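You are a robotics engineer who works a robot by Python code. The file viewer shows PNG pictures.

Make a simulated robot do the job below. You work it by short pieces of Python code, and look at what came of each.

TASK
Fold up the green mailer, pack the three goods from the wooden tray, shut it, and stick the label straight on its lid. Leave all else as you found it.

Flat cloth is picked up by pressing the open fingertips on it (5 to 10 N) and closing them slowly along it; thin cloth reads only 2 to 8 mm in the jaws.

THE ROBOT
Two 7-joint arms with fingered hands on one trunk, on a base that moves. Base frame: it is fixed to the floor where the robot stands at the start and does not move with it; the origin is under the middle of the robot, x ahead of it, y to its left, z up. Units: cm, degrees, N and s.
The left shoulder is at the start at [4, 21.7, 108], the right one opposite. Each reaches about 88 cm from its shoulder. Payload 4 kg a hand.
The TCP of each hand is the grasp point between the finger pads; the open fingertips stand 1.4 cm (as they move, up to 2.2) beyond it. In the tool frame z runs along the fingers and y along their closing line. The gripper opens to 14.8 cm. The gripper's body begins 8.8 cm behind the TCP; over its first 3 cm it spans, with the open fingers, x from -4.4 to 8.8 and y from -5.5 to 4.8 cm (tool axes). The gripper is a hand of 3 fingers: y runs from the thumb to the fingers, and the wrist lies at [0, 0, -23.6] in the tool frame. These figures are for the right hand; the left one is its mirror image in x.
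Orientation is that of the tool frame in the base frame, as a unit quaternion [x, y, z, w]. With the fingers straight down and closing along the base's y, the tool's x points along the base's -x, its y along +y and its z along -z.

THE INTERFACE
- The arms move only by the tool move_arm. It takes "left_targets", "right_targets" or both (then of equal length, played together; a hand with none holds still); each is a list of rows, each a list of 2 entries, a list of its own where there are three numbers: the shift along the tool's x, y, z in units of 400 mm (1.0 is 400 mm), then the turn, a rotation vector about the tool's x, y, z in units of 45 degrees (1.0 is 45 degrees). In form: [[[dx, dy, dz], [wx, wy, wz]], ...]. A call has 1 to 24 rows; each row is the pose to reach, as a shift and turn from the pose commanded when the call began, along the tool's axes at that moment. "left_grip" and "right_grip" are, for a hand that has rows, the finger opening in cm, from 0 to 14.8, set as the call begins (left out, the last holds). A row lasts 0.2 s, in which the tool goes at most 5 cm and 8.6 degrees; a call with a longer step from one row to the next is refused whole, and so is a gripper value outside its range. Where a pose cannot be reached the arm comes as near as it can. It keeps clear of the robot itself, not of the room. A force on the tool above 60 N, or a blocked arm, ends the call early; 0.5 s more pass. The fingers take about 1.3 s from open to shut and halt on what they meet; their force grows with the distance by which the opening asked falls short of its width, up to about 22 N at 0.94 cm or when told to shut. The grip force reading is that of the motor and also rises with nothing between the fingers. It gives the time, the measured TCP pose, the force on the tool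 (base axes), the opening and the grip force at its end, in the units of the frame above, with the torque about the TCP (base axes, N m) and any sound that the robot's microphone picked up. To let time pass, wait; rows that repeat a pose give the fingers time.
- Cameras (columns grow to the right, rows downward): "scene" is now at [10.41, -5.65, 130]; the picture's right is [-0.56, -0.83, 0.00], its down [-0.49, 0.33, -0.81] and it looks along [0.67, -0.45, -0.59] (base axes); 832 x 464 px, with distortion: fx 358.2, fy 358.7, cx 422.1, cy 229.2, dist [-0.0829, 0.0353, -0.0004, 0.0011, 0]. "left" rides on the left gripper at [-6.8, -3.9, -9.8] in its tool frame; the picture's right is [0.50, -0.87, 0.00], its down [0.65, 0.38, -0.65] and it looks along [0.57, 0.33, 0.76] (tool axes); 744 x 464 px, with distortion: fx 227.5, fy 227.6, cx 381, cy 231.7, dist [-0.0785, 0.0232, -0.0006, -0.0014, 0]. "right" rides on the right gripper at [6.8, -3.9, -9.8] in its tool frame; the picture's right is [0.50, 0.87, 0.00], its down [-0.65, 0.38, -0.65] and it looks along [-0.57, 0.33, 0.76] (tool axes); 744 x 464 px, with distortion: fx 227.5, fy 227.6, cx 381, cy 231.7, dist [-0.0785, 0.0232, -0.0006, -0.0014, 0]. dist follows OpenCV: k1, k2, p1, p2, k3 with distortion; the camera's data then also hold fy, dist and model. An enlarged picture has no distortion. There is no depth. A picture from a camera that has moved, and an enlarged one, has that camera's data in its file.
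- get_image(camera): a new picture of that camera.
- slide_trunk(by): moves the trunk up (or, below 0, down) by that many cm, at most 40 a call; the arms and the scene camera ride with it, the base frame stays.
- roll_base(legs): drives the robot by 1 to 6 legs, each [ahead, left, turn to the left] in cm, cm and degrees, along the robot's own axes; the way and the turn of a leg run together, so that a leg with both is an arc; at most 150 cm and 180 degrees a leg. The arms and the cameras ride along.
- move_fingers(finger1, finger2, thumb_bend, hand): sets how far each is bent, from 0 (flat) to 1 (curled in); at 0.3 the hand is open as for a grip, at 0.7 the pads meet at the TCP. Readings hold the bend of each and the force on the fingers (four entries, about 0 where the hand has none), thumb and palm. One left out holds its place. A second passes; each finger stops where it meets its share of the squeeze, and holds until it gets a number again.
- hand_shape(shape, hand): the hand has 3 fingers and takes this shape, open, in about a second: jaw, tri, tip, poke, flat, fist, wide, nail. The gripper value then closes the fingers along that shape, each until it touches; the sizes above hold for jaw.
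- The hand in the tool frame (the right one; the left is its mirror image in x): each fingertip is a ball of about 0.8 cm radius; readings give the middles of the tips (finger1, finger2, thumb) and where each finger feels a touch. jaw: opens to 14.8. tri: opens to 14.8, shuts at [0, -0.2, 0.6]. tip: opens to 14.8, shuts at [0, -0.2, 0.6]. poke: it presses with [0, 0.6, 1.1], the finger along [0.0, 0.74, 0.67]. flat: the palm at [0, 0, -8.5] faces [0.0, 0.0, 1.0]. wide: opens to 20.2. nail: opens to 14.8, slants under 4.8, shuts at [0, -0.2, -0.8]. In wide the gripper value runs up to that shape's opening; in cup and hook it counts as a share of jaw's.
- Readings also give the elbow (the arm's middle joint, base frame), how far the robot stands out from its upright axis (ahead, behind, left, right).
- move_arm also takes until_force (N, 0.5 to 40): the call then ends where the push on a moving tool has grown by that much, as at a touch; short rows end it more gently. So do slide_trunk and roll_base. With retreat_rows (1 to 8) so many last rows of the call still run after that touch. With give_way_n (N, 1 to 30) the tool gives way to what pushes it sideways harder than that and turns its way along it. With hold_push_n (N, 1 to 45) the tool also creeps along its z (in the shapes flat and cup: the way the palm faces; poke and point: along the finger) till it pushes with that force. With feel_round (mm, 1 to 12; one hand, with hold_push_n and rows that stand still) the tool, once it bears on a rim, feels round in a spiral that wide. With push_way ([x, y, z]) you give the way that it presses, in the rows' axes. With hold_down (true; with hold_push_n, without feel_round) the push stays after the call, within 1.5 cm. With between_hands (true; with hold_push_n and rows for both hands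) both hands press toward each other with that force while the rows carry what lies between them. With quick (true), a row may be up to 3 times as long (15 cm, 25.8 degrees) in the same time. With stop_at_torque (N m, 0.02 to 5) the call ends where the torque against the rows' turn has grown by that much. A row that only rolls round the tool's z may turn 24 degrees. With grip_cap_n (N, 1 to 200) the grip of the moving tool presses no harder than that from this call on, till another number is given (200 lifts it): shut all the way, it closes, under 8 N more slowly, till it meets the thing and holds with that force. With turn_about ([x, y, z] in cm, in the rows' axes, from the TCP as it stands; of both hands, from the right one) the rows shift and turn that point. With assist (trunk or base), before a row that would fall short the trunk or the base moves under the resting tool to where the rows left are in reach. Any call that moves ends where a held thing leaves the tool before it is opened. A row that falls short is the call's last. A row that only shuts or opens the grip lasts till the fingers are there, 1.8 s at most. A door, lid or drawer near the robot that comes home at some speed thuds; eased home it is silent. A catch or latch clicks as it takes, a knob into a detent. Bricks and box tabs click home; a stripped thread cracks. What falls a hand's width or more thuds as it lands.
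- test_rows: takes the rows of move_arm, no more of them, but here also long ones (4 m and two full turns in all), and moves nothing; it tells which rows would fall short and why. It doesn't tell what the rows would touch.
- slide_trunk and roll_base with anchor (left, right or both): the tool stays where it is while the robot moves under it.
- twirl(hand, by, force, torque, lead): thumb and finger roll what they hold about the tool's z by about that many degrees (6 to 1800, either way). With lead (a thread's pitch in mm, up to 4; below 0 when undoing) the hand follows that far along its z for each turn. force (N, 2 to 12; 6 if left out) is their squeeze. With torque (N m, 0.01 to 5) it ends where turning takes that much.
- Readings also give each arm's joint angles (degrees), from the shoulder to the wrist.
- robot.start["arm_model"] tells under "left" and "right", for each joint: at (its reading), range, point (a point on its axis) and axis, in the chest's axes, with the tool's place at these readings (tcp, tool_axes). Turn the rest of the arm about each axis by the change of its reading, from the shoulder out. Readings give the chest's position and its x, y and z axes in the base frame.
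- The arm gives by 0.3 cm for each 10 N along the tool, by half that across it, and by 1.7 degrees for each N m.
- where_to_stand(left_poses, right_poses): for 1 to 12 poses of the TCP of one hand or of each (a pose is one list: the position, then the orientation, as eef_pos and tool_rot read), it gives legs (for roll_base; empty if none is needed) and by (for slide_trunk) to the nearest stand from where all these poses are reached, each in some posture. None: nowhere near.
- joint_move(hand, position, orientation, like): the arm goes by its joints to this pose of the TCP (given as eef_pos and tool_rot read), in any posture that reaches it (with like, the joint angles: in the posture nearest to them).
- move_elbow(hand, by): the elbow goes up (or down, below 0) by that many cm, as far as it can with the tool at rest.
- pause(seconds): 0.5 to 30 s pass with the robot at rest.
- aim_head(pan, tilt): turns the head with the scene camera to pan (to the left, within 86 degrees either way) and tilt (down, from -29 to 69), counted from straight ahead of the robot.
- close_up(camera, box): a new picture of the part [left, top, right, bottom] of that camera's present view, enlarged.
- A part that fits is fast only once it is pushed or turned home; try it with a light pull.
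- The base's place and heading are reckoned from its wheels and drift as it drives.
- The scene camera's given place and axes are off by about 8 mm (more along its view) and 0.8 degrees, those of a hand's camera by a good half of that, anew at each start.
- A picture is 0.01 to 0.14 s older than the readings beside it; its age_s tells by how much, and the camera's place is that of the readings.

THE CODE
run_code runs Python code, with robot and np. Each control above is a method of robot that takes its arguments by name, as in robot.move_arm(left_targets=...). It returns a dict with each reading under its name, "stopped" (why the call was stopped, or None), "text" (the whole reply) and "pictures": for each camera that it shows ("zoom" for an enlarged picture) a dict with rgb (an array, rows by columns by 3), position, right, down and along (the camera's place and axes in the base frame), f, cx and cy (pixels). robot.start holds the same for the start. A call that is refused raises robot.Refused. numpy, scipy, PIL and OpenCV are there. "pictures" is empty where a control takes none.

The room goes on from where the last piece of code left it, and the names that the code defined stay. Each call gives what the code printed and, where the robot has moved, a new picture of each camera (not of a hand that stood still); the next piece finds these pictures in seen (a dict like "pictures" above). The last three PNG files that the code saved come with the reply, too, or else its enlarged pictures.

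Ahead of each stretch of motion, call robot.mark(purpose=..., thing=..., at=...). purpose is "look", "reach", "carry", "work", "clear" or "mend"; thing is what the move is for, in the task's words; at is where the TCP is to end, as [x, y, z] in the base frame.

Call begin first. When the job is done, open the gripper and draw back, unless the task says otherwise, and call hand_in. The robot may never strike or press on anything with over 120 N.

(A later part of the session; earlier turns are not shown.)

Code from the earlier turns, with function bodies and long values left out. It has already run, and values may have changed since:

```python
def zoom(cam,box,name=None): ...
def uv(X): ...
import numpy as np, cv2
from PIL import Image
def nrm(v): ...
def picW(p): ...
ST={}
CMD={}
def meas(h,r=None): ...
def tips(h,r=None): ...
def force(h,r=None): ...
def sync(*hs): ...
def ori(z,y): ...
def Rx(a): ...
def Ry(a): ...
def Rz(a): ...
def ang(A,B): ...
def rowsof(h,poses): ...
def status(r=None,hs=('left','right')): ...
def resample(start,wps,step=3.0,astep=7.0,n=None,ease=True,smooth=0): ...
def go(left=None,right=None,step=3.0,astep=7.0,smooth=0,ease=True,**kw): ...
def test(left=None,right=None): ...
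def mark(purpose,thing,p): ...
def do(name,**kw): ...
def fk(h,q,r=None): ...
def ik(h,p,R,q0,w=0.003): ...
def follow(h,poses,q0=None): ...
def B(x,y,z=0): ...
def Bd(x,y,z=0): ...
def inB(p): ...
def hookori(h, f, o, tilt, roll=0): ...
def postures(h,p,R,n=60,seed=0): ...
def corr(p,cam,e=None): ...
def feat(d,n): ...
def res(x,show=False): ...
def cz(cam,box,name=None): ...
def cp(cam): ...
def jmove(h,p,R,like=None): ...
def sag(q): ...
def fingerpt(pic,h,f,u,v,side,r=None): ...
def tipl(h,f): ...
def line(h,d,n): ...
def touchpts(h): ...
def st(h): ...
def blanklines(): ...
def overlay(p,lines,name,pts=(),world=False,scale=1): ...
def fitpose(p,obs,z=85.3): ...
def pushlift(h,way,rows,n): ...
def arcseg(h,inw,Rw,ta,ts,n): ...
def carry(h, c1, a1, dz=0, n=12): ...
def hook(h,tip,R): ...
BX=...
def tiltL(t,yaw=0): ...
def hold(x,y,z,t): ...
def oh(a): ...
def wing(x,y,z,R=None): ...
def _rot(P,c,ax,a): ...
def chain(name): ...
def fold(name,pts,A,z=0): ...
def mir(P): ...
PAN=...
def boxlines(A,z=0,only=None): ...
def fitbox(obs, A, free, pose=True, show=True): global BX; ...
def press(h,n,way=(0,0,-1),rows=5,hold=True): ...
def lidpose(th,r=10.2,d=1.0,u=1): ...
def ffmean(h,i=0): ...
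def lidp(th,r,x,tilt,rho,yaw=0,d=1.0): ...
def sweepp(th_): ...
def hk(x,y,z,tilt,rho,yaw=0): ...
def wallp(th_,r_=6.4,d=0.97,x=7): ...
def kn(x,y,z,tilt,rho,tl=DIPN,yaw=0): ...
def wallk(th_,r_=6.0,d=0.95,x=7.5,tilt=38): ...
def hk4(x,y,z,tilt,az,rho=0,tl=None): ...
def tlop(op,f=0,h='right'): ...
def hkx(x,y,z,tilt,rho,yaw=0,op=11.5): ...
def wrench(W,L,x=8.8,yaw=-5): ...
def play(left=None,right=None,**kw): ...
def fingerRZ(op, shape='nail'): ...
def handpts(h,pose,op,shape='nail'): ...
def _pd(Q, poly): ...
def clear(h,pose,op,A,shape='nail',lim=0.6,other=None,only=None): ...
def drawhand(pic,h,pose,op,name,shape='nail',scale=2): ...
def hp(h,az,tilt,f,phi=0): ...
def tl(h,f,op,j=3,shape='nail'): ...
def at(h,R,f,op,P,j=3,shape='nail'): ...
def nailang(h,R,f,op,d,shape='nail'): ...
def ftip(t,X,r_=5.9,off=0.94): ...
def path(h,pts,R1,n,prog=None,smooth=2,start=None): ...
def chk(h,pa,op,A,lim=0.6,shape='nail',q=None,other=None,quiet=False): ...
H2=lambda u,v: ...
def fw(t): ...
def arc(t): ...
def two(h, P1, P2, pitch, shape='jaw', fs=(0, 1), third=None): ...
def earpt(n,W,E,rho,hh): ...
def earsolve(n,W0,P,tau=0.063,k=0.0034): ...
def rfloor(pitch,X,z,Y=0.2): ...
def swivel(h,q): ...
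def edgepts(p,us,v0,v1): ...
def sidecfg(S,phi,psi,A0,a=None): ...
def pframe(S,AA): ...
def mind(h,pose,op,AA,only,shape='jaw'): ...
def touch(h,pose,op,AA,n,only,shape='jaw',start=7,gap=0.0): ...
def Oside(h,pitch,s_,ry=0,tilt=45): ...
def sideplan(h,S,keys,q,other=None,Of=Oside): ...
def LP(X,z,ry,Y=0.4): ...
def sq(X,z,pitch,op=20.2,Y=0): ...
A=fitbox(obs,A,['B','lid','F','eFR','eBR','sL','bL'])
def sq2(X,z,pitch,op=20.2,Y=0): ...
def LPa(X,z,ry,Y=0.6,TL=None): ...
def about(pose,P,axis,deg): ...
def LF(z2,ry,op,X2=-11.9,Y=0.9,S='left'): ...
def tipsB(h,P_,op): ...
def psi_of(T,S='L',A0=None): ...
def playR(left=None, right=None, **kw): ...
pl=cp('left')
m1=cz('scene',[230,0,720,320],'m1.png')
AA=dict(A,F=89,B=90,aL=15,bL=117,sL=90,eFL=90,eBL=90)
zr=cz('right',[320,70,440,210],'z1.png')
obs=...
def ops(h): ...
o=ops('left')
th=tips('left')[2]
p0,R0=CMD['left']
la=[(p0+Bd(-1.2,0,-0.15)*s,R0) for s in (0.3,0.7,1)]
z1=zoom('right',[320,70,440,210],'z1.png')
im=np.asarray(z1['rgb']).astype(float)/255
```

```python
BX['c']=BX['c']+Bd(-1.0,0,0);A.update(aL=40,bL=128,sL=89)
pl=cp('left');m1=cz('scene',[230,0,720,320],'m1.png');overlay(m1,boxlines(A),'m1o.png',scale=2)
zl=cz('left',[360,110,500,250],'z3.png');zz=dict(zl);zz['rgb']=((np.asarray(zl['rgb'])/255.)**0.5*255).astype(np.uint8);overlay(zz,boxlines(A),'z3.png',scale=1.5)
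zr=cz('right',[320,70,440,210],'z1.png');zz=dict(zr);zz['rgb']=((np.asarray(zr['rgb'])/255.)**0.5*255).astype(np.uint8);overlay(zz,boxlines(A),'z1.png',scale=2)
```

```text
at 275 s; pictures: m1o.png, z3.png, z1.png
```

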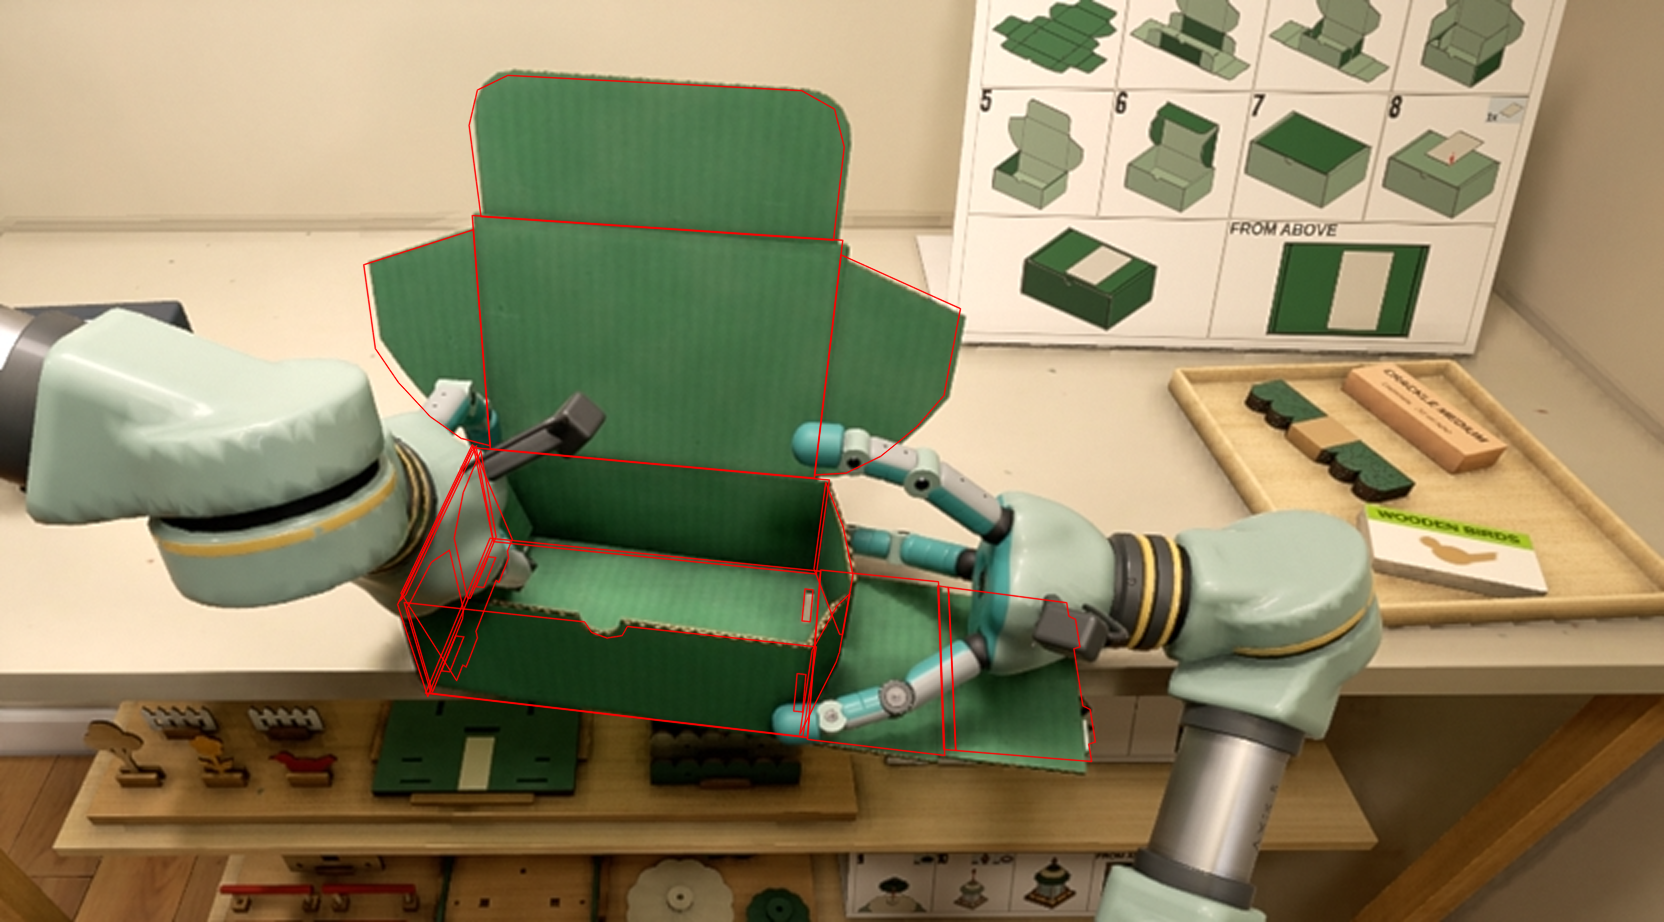

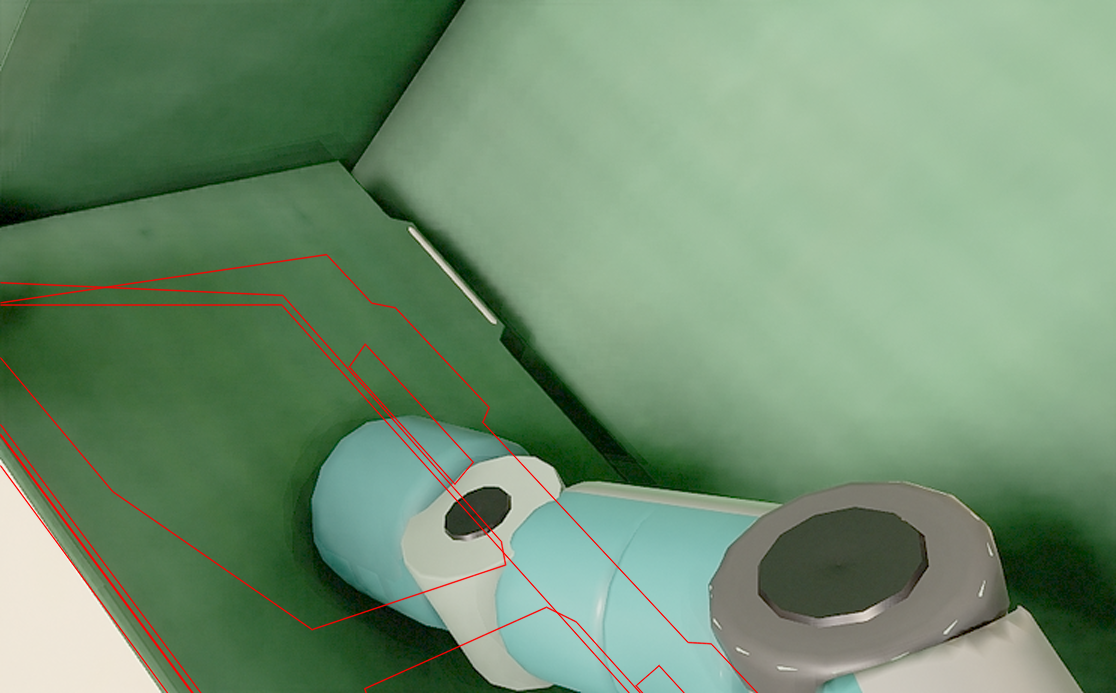

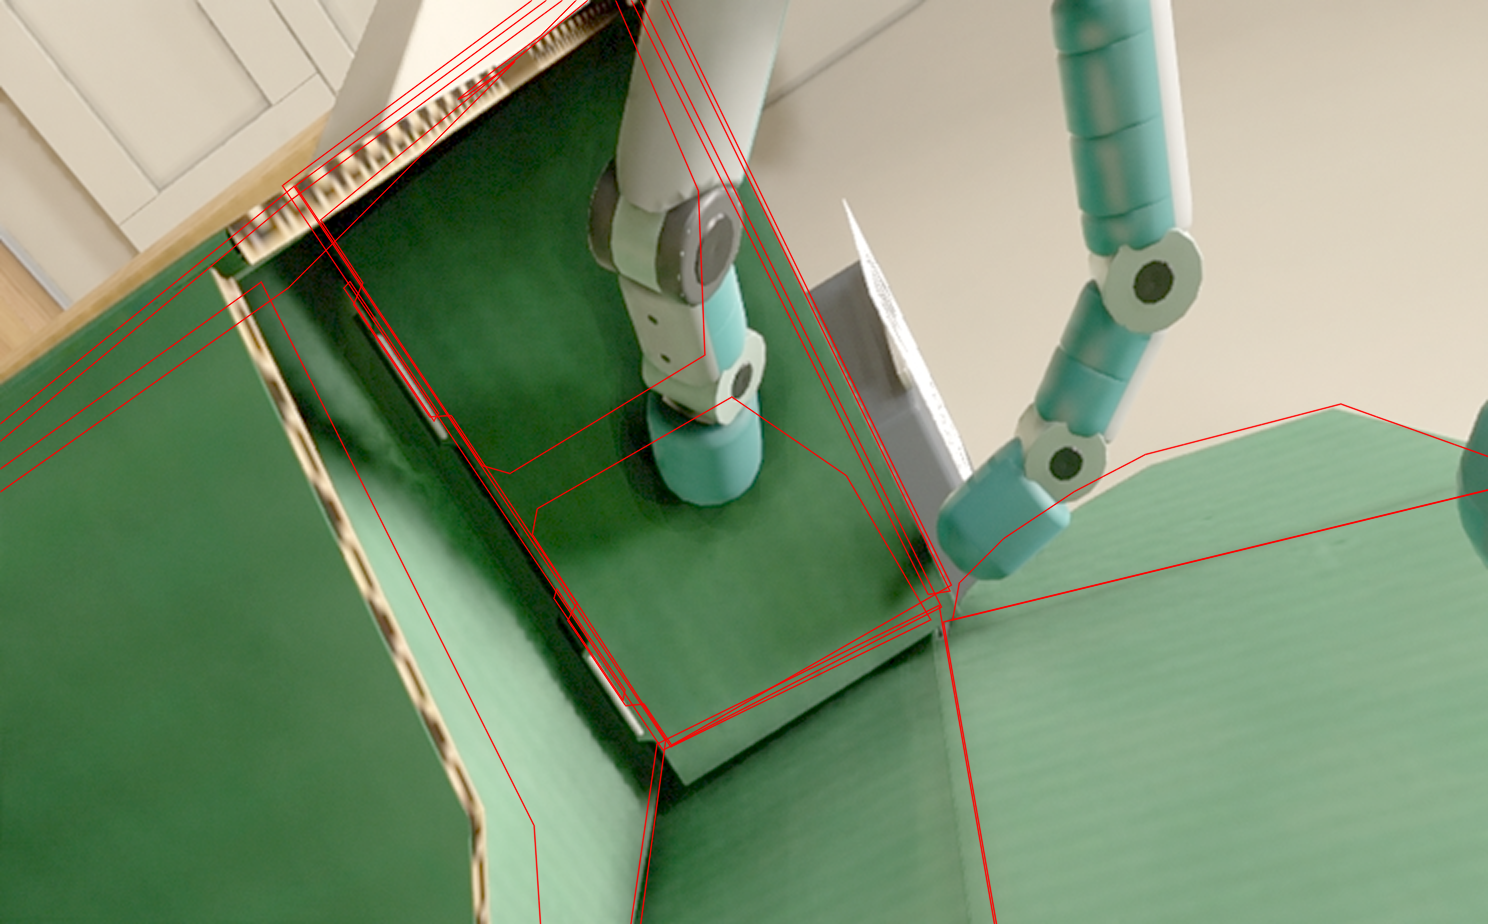

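```python
do('move_fingers',hand='left',finger2=0.85,thumb_bend=0.85);st(['left','right']);print(ST['r']['left_bend'])
zl=cz('left',[360,110,500,250],'z3.png');Image.fromarray(((np.asarray(zl['rgb'])/255.)**0.5*255).astype(np.uint8)).save('z3.png')
zr=cz('right',[320,70,440,210],'z1.png');Image.fromarray(((np.asarray(zr['rgb'])/255.)**0.5*255).astype(np.uint8)).save('z1.png')
print(ST['r']['text'][:600])
```

```text
t 276.8 stop:  []
  left B [-9.18  0.93  5.52] err [-0.03 -0.01 -0.02] F [-1.62  0.33 -0.5 ] ff [0.0, 11.7, 0.0, 0.0, 9.8, 0.1] open 3.85
    tips [[-9.31, 5.2, 8.92], [-11.95, 1.01, 4.11], [-9.33, 1.05, 5.62]] touch [None, [-11.36, 0.95, 4.18], [-9.88, 1.4, 4.84]] q [112.0, 32.0, -118.0, 130.0, -158.0, 83.0, -39.0]
  right B [10.11 -0.76  6.63] err [ 0.08 -0.07 -0.07] F [1.97 0.69 0.2 ] ff [0.0, 2.0, 0.0, 0.1, 1.3, 0.1] open 15.0
    tips [[9.38, -0.76, 15.02], [9.67, 6.59, 2.57], [9.83, -8.08, 2.35]] touch [None, [10.42, 5.7, 2.73], [9.35, -7.66, 2.38]] q [29.0, 0.0, 18.0, 104.0, -139.0, 128.0, 145.0]
[0.45, 0.58, 0.78]
t: 276.8
left_eef_pos: [54.82, -44.85, 90.82]
left_tool_rot: [0.246, 0.891, 0.095, 0.369]
left_ft_force: [0.4, 1.6, -0.5]
left_mean force: [-0.52, 0.58, 0.3]
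left_moment: [0.06, 0.04, -0.06]
left_opening: 3.85
left_gripper_force: 11.1
left_shape: fingers
left_bend: [0.45, 0.58, 0.78]
left_finger forces: [0.0, 11.7, 0.0, 0.0, 9.8, 0.1]
left_fingertips: [[-4.7, 2.72, 0.6], [2.14, 1.96, 1.11], [-0.07, 0.21, 0.02]]
left_touch: [-, [1.85, 1.45, 1.01], [0.45, 0.53, 0.83]]
left_joint angles: [112.5, 31.7, -118.5, 129.8, -157.5, 82.8, -39.0]
left_elbow: [32.76, -19.48, 118.92]
right_eef_pos: [52.28, -
at 277 s; pictures: scene, z3.png, z1.png
```

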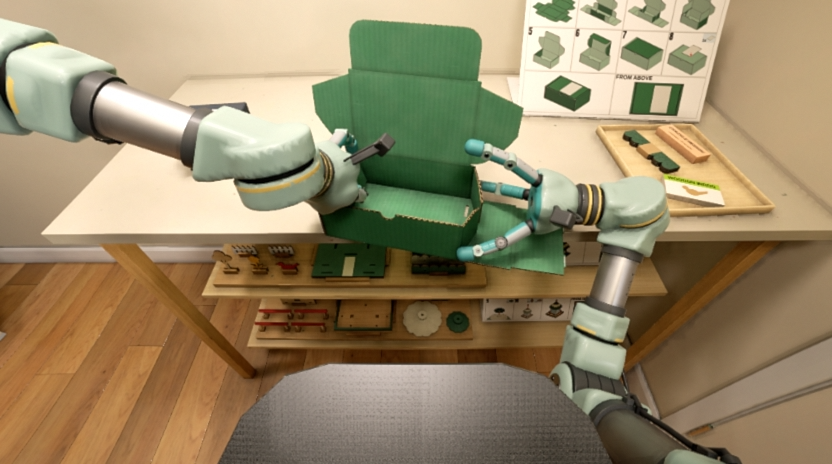

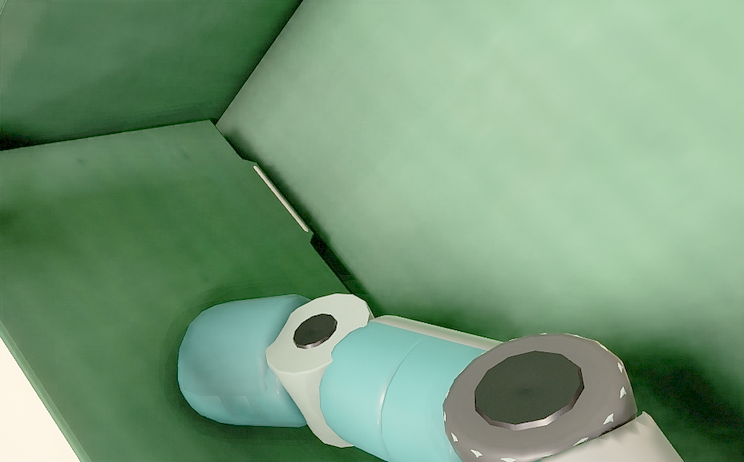

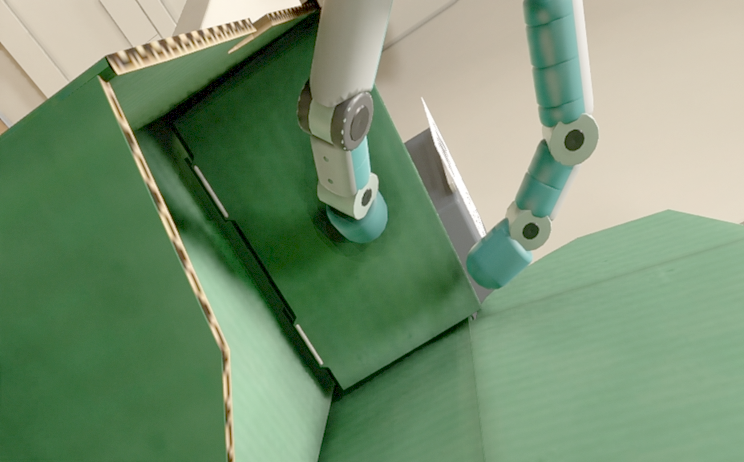

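```python
BX['c']=BX['c']+Bd(-0.5,-0.2,0);BX['a']-=2;A.update(aL=25,bL=136,sL=89,F=86,B=91)
pl=cp('left');m1=cz('scene',[230,0,720,320],'m1.png');overlay(m1,boxlines(A),'m1o.png',scale=2)
def gam(z,g=0.55):
    zz=dict(z);zz['rgb']=((np.asarray(z['rgb'])/255.)**g*255).astype(np.uint8);return zz
overlay(gam(pl,0.6),boxlines(A),'pl.png',scale=2)
overlay(gam(zr),boxlines(A),'z1.png',scale=2)
```

```text
at 277 s; pictures: m1o.png, pl.png, z1.png
```

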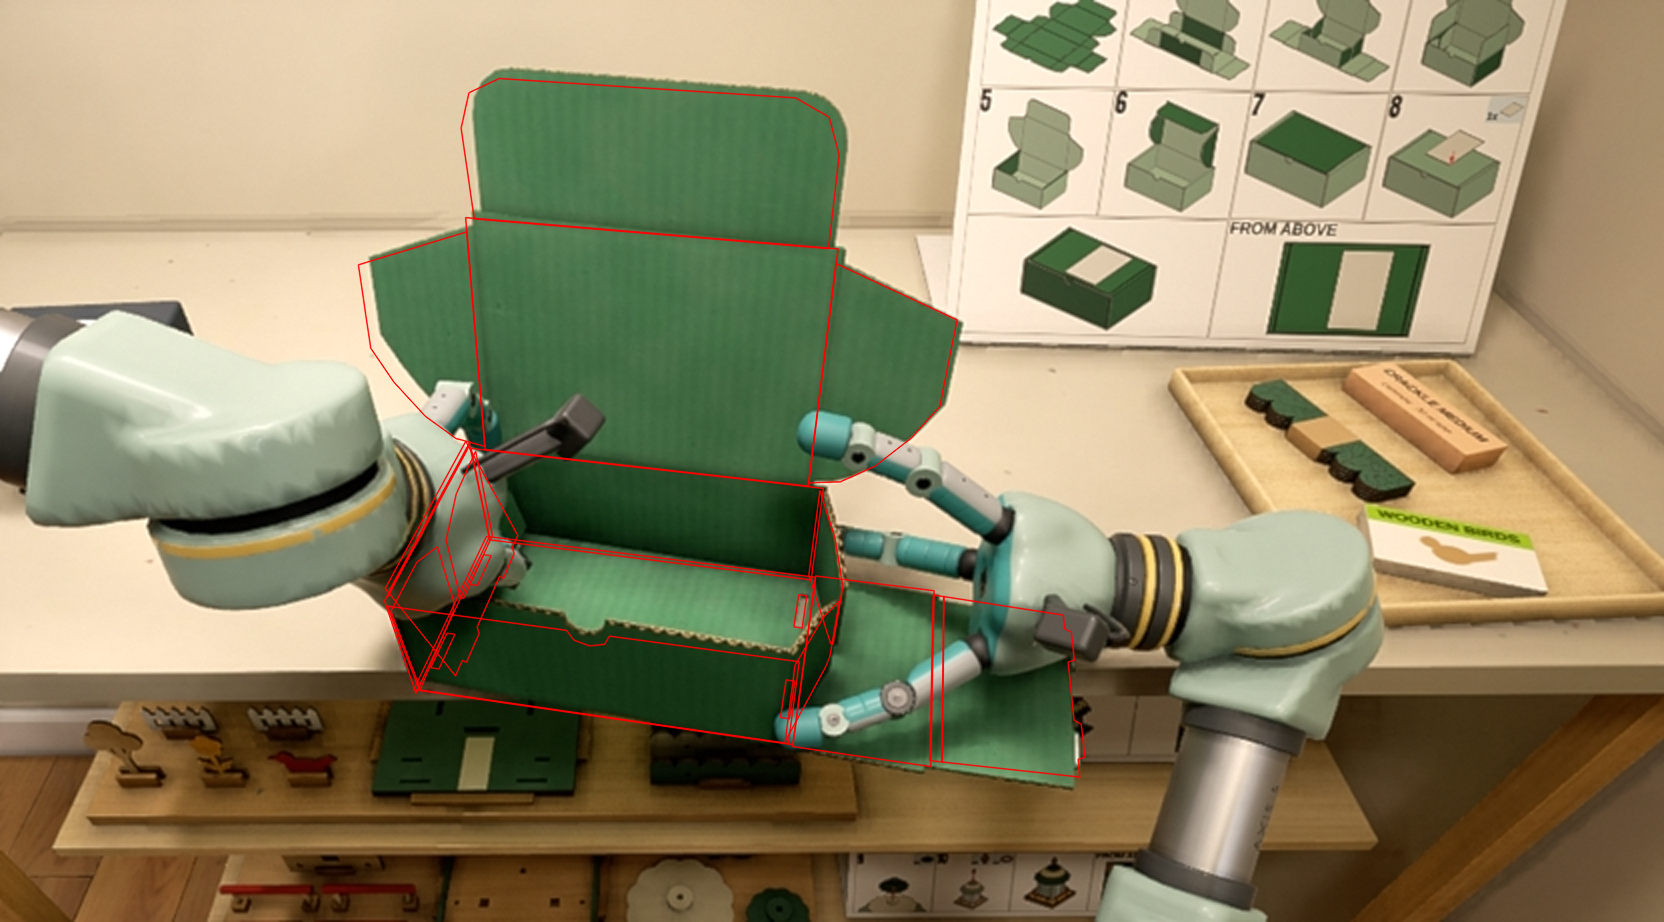

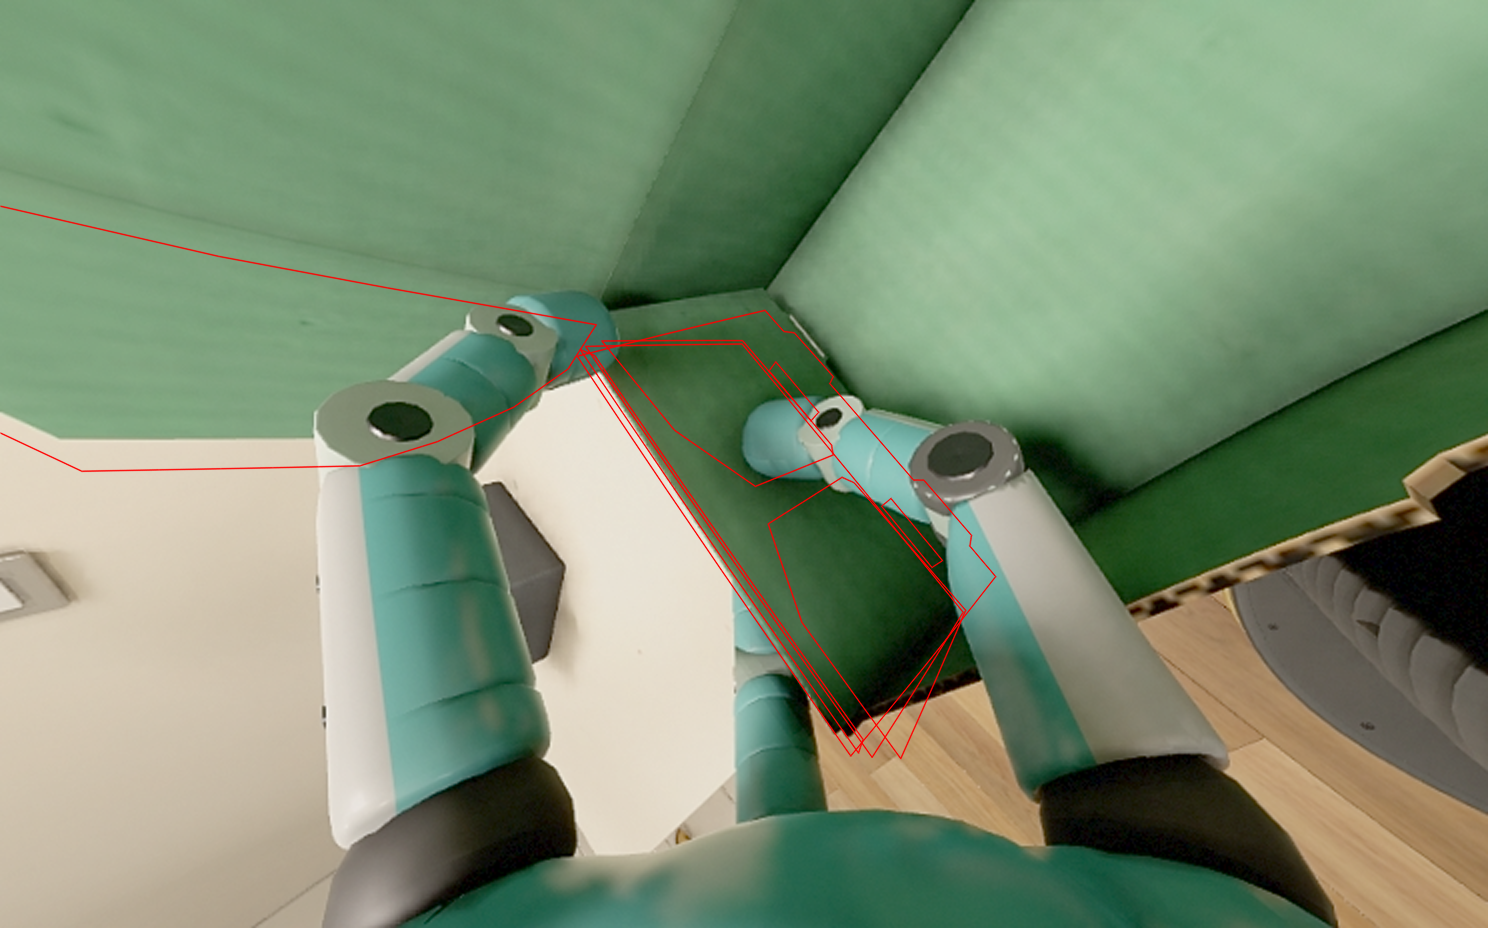

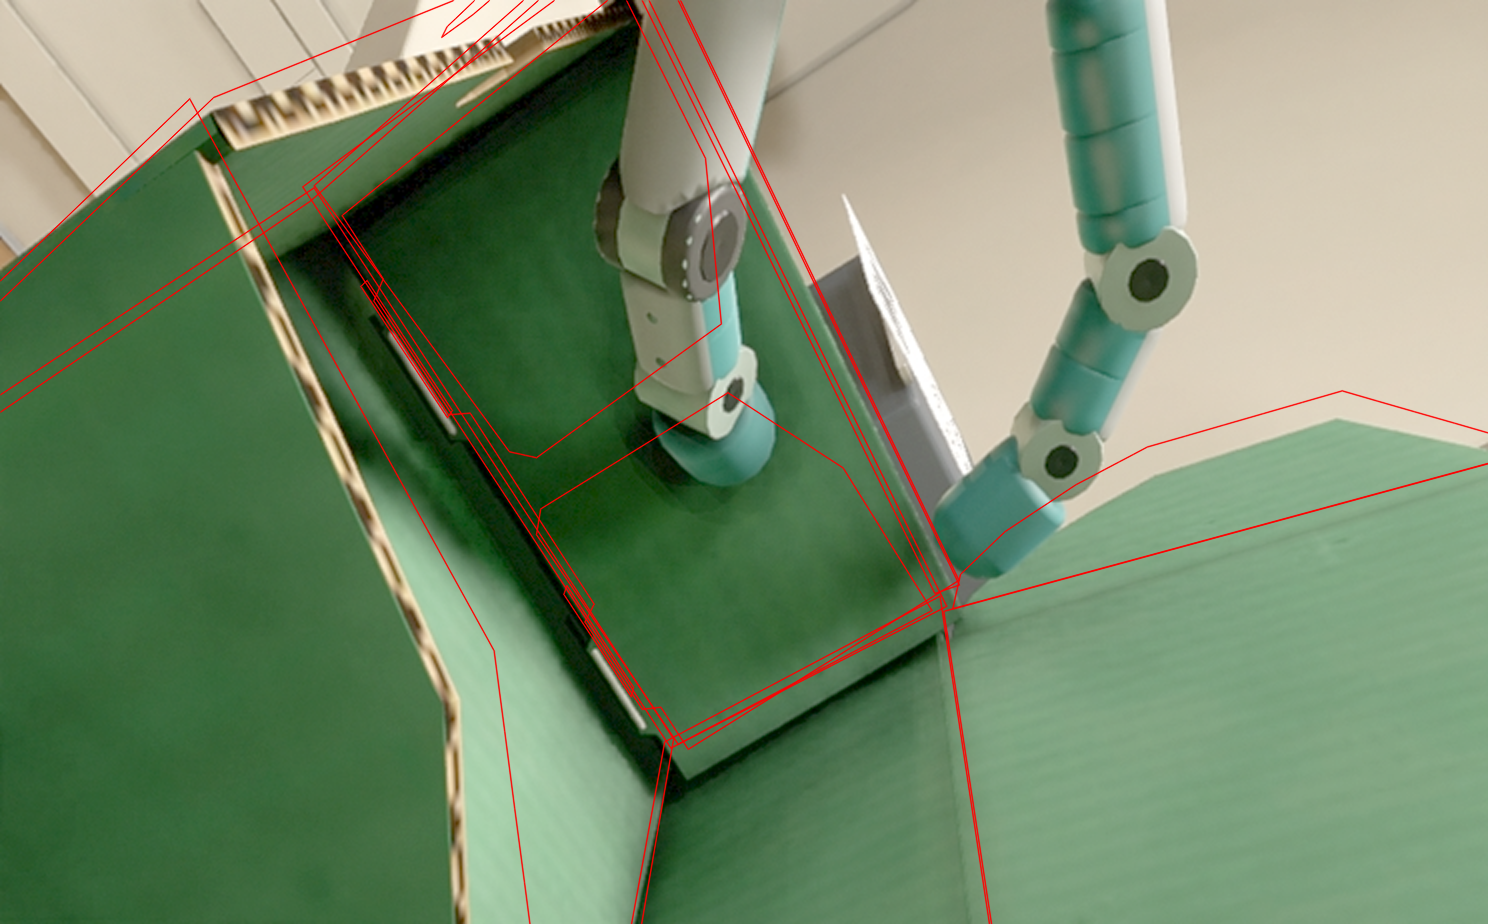

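```python
obs=[(pl,'bL',(-26.03,6.08,-0.28),H2(765,288)),(pl,'bL',(-18.85,-6.4,-0.28),H2(838,733)),(pl,'bL',(-26.3,4.65,-0.28),H2(790,314)),(pl,'bL',(-26.3,2.43,-0.28),H2(826,356)),(pl,'F',(-1.5,-14.02,-0.14),H2(1440,455)),
(zr,'bL',(-26.03,6.08,-0.28),H2(688,778)),(zr,'bL',(-26.3,-4.65,-0.28),H2(391,334)),(zr,'bL',(-26.3,4.65,-0.28),H2(644,728)),(zr,'bL',(-18.85,6.4,-0.28),H2(955,620)),(zr,'F',(10.6,-14.02,-0.14),H2(225,130)),(zr,'B',(-10.6,14.1),H2(938,640)),
(m1,'F',(10.6,-14.02,-0.14),H2(795,651)),(m1,'bR',(26.03,-6.08),H2(1074,787)),(m1,'B',(10.6,14.1),H2(820,489)),(m1,'wL',(-16.15,24.2),H2(369,258)),(m1,'wR',(16.15,24.2),H2(962,322))]
fitbox(obs,A,['sL','aL','bL','F','B','lid']);st(['left','right'])
print(fold('bL',[(-26.4,0,-0.28),(-26.4,0,0),(-18.85,0,-0.28)],A),fold('sL',[(-18.2,0,-0.28)],A))
o=ops('left');o[2]=-1.5;print(o)
for dy,dz in ((0,0),(0,-1),(0,-1.5),(0.6,-1.5),(0.6,-2),(-0.6,-1.5)):
    P_=(CMD['left'][0]+Bd(0,dy,dz),CMD['left'][1]);print(dy,dz,clear('left',P_,[o[0],o[1],0],A,'jaw',0.9))
```

```text
pose [ -2.24  31.31 -11.97] {'sL': 82.5, 'aL': 67.4, 'bL': 98.2, 'F': 90.4, 'B': 90.7, 'lid': -11.7} res [0.13 0.15 0.14 0.17 1.1  0.1  0.07 0.2  0.26 0.44 0.44 0.47 0.63 0.72 0.19 0.35]
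t 276.8 stop:  []
  left B [-9.09  0.3   5.52] err [-0.03 -0.01 -0.02] F [-1.63  0.23 -0.5 ] ff [0.0, 11.7, 0.0, 0.0, 9.8, 0.1] open 3.85
    tips [[-9.48, 4.56, 8.92], [-11.86, 0.22, 4.11], [-9.25, 0.42, 5.62]] touch [None, [-11.27, 0.19, 4.18], [-9.82, 0.73, 4.84]] q [112.0, 32.0, -118.0, 130.0, -158.0, 83.0, -39.0]
  right B [10.27 -0.23  6.63] err [ 0.08 -0.07 -0.07] F [1.93 0.8  0.2 ] ff [0.0, 2.0, 0.0, 0.1, 1.3, 0.1] open 15.0
    tips [[9.53, -0.28, 15.02], [9.39, 7.08, 2.57], [10.42, -7.56, 2.35]] touch [None, [10.19, 6.23, 2.73], [9.92, -7.17, 2.38]] q [29.0, 0.0, 18.0, 104.0, -139.0, 128.0, 145.0]
[[ -8.3    0.     0.52]
 [ -8.56   0.     0.42]
 [-11.12   0.     7.53]] [[-11.95   0.     7.13]]
[9.260644548091987, 4.203860783995422, -1.5]
0 0 {'f3>F': (0.7, 'prox', 'in'), 'f2>eFL': (0.02, 'tip', 'out'), 'f2>eBL': (0.38, 'tip', 'out'), 'f2>sL': (-0.83, 'tip', 'out'), 'f2>aL': (0.14, 'prox', 'out'), 'f2>bL': (0.5, 'prox', 'in'), 'f3>bL': (0.73, 'tip', 'out')}
0 -1 {'f2>F': (0.85, 'prox', 'out'), 'f3>F': (-0.06, 'prox', 'in'), 'f2>eFL': (0.02, 'tip', 'out'), 'f1>eBL': (0.64, 'tip', 'in'), 'f2>eBL': (0.39, 'tip', 'out'), 'f2>sL': (-0.7, 'tip', 'out'), 'f2>aL': (-0.21, 'prox', 'out'), 'f2>bL': (0.18, 'prox', 'in'), 'f3>bL': (0.35, 'tip', 'out')}
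0 -1.5 {'f2>F': (0.74, 'prox', 'out'), 'f3>F': (-0.34, 'prox', 'in'), 'f2>eFL': (0.02, 'tip', 'out'), 'f1>eBL': (0.33, 'tip', 'in'), 'f2>eBL': (0.39, 'tip', 'out'), 'f2>sL': (-0.64, 'tip', 'out'), 'f1>aL': (0.86, 'tip', 'in'), 'f2>aL': (-0.39, 'prox', 'out'), 'f1>bL': (0.72, 'tip', 'out'), 'f2>bL': (0.17, 'prox', 'in'), 'f3>bL': (0.17, 'tip', 'out')}
0.6 -1.5 {'f2>F': (0.65, 'prox', 'in'), 'f3>F': (-0.03, 'prox', 'in'), 'f1>B': (0.53, 'tip', 'in'), 'f1>lid': (0.53, 'tip', 'in'), 'f2>eFL': (0.15, 'tip', 'out'), 'f1>eBL': (0.31, 'tip', 'in'), 'f2>eBL': (0.08, 'tip', 'out'), 'f1>wL': (0.58, 'tip', 'in'), 'f2>sL': (-0.64, 'tip', 'out'), 'f1>aL': (0.86, 'tip', 'in'), 'f2>aL': (-0.43, 'prox', 'out'), 'f1>bL': (0.72, 'tip', 'out'), 'f2>bL': (-0.04, 'prox', 'in'), 'f3>bL': (0.17, 'tip', 'out')}
0.6 -2 {'f2>F': (0.5, 'prox', 'in'), 'palm>F': (0.42, '', 'out'), 'f3>F': (-0.32, 'prox', 'in'), 'f1>B': (0.52, 'tip', 'in'), 'f1>lid': (0.55, 'tip', 'in'), 'f2>eFL': (0.15, 'tip', 'out'), 'f1>eBL': (0.16, 'tip', 'in'), 'f2>eBL': (0.08, 'tip', 'out'), 'f1>wL': (0.66, 'tip', 'in'), 'f2>sL': (-0.66, 'prox', 'out'), 'palm>sL': (0.58, '', 'in'), 'f1>aL': (0.83, 'dist', 'in'), 'f2>aL': (-0.6, 'prox', 'out'), 'palm>aL': (0.52, '', 'out'), 'f1>bL': (0.53, 'tip', 'out'), 'f2>bL': (-0.15, 'prox', 'in'), 'palm>bL': (0.52, '', 'out'), 'f3>bL': (-0.02, 'tip', 'out')}
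-0.6 -1.5 {'f2>F': (0.87, 'prox', 'out'), 'f3>F': (-0.84, 'prox', 'in'), 'f2>eFL': (0.02, 'tip', 'out'), 'f1>eBL': (0.36, 'tip', 'in'), 'f2>eBL': (0.86, 'tip', 'out'), 'f2>sL': (-0.64, 'tip', 'out'), 'f1>aL': (0.86, 'tip', 'in'), 'f2>aL': (-0.06, 'prox', 'out'), 'f1>bL': (0.72, 'tip', 'out'), 'f2>bL': (0.4, 'prox', 'in'), 'f3>bL': (0.17, 'tip', 'out')}
at 277 s; pictures: none, as the robot has not moved
```

```python
za=cz('left',[385,325,465,385],'za.png');Image.fromarray(gam(za,0.45)['rgb']).save('za.png')
zb=cz('left',[365,125,445,200],'zb.png');Image.fromarray(gam(zb,0.6)['rgb']).save('zb.png')
zc=cz('right',[385,140,435,195],'zc.png');Image.fromarray(gam(zc,0.6)['rgb']).save('zc.png')
print(inB(za['position']),inB(zc['position']))
```

```text
[-2.43 -3.28 15.27] [20.85 -6.03 11.01]
at 277 s; pictures: za.png, zb.png, zc.png
```

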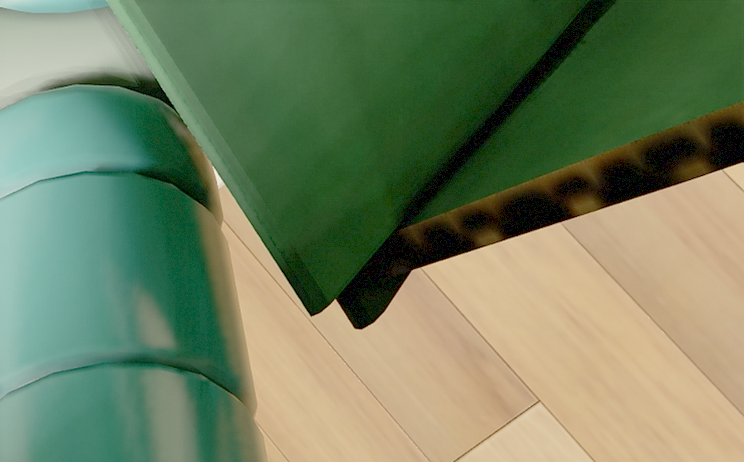

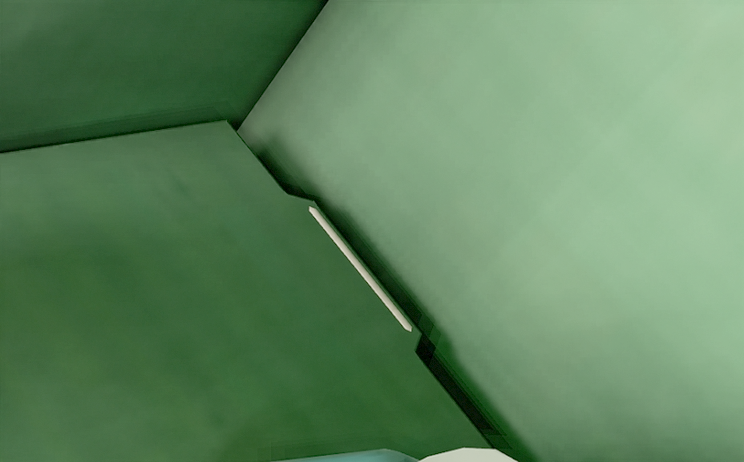

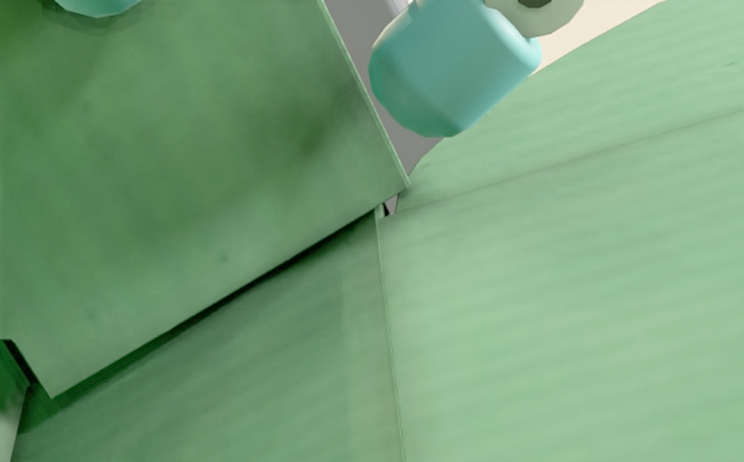

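```python
A.update(sL=87,aL=32,bL=132)
p0,R0=CMD['left'];la=[(p0+Bd(0,0.3,-1.2)*s,R0) for s in (0.2,0.4,0.6,0.8,1,1,1)]
play(left=la,until_force=25);st(['left','right']);print(ST['r']['left_bend']);print([l for l in ST['r']['text'].split('\n') if not l.startswith(('left_','right_'))])
zr=cz('right',[320,70,440,210],'z1.png');Image.fromarray(gam(zr)['rgb']).save('z1.png')
```

```text
!! ['stopped in row 1 (right hand): the held thing left the tool; the commanded pose is now the measured one']
t 277.4 stop: stopped in row 1 (right hand): the held thing left the tool; the commanded pose is now the []
  left B [-9.11  0.33  5.49] err [0. 0. 0.] F [-0.84  1.32  0.  ] ff [0.0, 10.7, 0.1, 0.0, 10.1, 0.1] open 3.89
    tips [[-9.49, 4.58, 8.9], [-11.87, 0.25, 4.08], [-9.19, 0.4, 5.54]] touch [None, [-11.35, 0.23, 4.12], [-9.74, 0.71, 4.81]] q [112.0, 32.0, -118.0, 130.0, -158.0, 83.0, -39.0]
  right B [10.27 -0.26  6.59] err [ 0.09 -0.1  -0.11] F [ 1.1   0.01 -0.4 ] ff [0.0, 1.8, 0.0, 0.1, 2.1, 0.0] open 14.82
    tips [[9.52, -0.31, 14.98], [9.35, 6.81, 2.63], [10.46, -7.59, 2.31]] touch [None, [10.09, 5.97, 2.61], [10.04, -7.33, 2.3]] q [29.0, 0.0, 18.0, 104.0, -138.0, 128.0, 145.0]
[0.45, 0.58, 0.8]
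['t: 277.4', "left joints allow a turn about the tool's z of: [160.0, -230.0]", 'trunk travel left (down, up): [-24.8, 25.7]', 'robot x, y, heading: [2.74, -61.89, 5.7]', 'stands out: [58.9, 27.6, 46.1, 36.7]', 'chest position: [3.09, -61.37, 107.77]', 'chest axes: [[0.9947, 0.103, -0.0043], [-0.103, 0.9947, -0.0002], [0.0042, 0.0006, 1.0]]', 'head pan, tilt: [0.0, 47.9]', 'stopped in row 1 (right hand): the held thing left the tool; the commanded pose is now the measured one']
at 277 s; pictures: scene, z1.png
```

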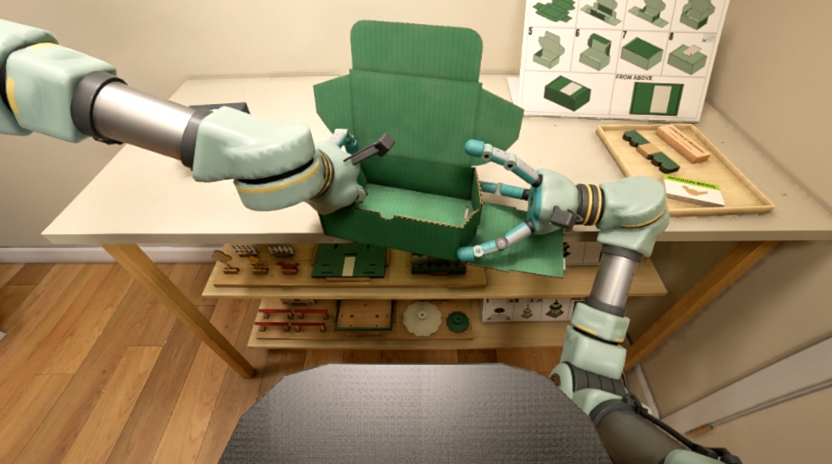

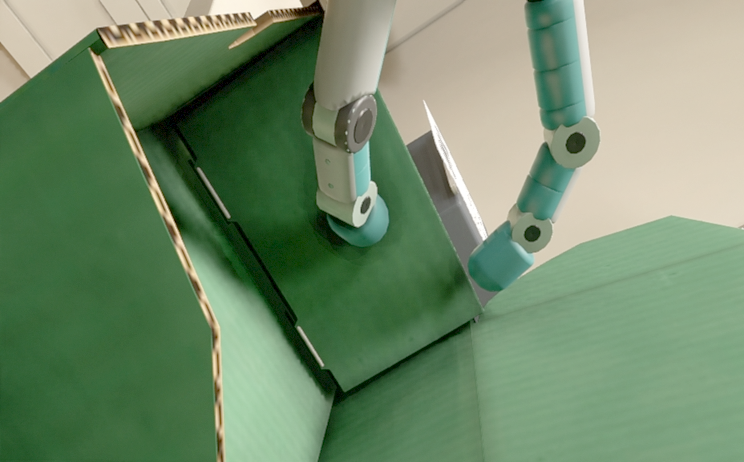

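```python
p0,R0=CMD['left'];la=[(p0+Bd(0,0.3,-1.2)*s,R0) for s in (0.2,0.4,0.6,0.8,1,1,1)]
playR(left=la,until_force=25);st(['left','right']);print(ST['r']['left_bend']);print([l for l in ST['r']['text'].split('\n') if not l.startswith(('left','right','chest','trunk','robot','stands','head'))])
zr=cz('right',[320,70,440,210],'z1.png');Image.fromarray(gam(zr)['rgb']).save('z1.png')
```

```text
t 279.4 stop:  []
  left B [-8.71  0.29  4.96] err [ 0.4  -0.34  0.67] F [ 0.35 -4.29 13.3 ] ff [0.1, 13.8, 0.1, 0.0, 15.8, 0.1] open 3.74
    tips [[-9.08, 4.52, 8.4], [-11.74, 0.31, 3.83], [-9.15, 0.17, 5.38]] touch [None, [-11.18, 0.33, 3.97], [-9.72, 0.53, 4.63]] q [111.0, 31.0, -119.0, 129.0, -159.0, 83.0, -39.0]
  right B [10.27 -0.16  6.57] err [ 0.09  0.   -0.13] F [ 0.71 -0.03  0.2 ] ff [0.1, 0.4, 0.0, 0.0, 1.4, 0.0] open 14.84
    tips [[9.54, -0.19, 14.96], [9.52, 7.04, 2.48], [10.34, -7.4, 2.45]] touch [None, [10.08, 6.34, 2.54], [9.94, -7.03, 2.33]] q [29.0, 0.0, 18.0, 103.0, -138.0, 128.0, 145.0]
[0.45, 0.58, 0.82]
['t: 279.4']
at 279 s; pictures: scene, left, z1.png
```

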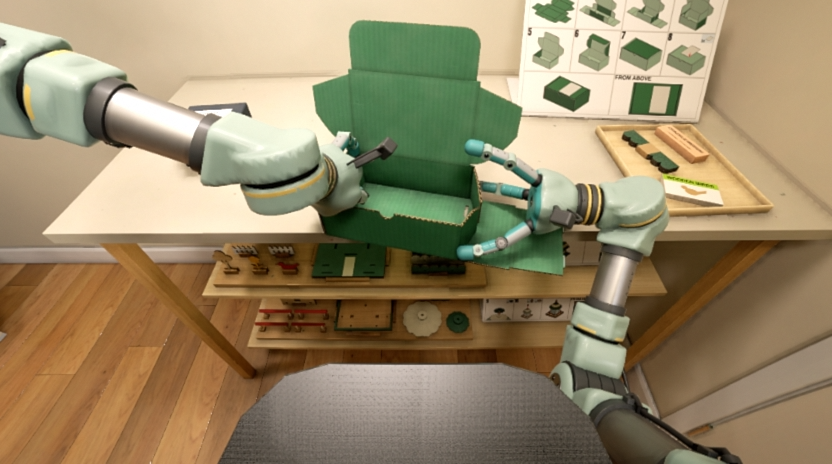

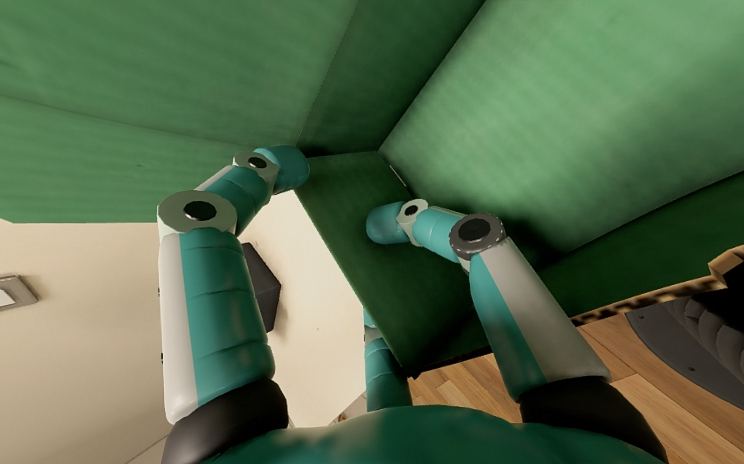

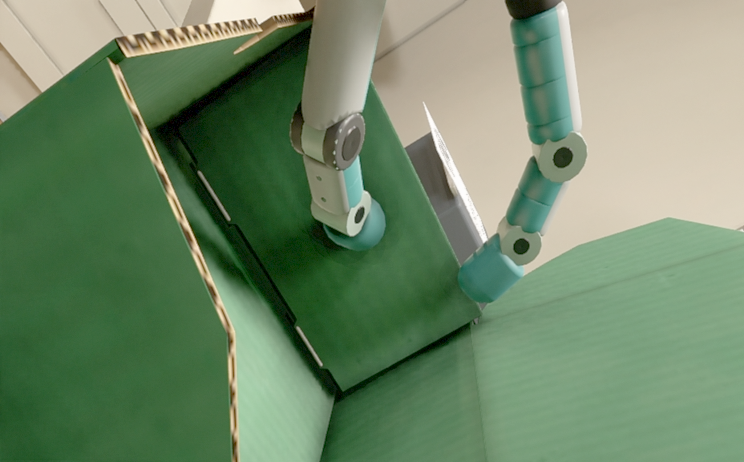

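```python
zb=cz('left',[355,130,435,200],'zb.png');Image.fromarray(cv2.resize(gam(zb,0.6)['rgb'],None,fx=2,fy=2,interpolation=cv2.INTER_CUBIC)).save('zb.png')
zc=cz('right',[335,140,415,205],'zc.png');Image.fromarray(cv2.resize(gam(zc,0.4)['rgb'],None,fx=2,fy=2,interpolation=cv2.INTER_CUBIC)).save('zc.png')
zd=cz('right',[320,85,385,150],'zd.png');Image.fromarray(cv2.resize(gam(zd,0.35)['rgb'],None,fx=2,fy=2,interpolation=cv2.INTER_CUBIC)).save('zd.png')
print(PAN['bL'],PAN['aL'],PAN['sL'])
```

```text
[(-18.85, -6.4), (-26.03, -6.08), (-26.03, -4.9), (-26.4, -4.7), (-26.4, -2.4), (-26.03, -2.2), (-26.03, 2.2), (-26.4, 2.4), (-26.4, 4.7), (-26.03, 4.9), (-26.03, 6.08), (-18.85, 6.4)] [(-18.2, -6.42), (-18.85, -6.4), (-18.85, 6.4), (-18.2, 6.42)] [(-10.85, -6.82), (-18.25, -6.82), (-18.25, 6.82), (-10.85, 6.82)]
at 279 s; pictures: zb.png, zc.png, zd.png
```

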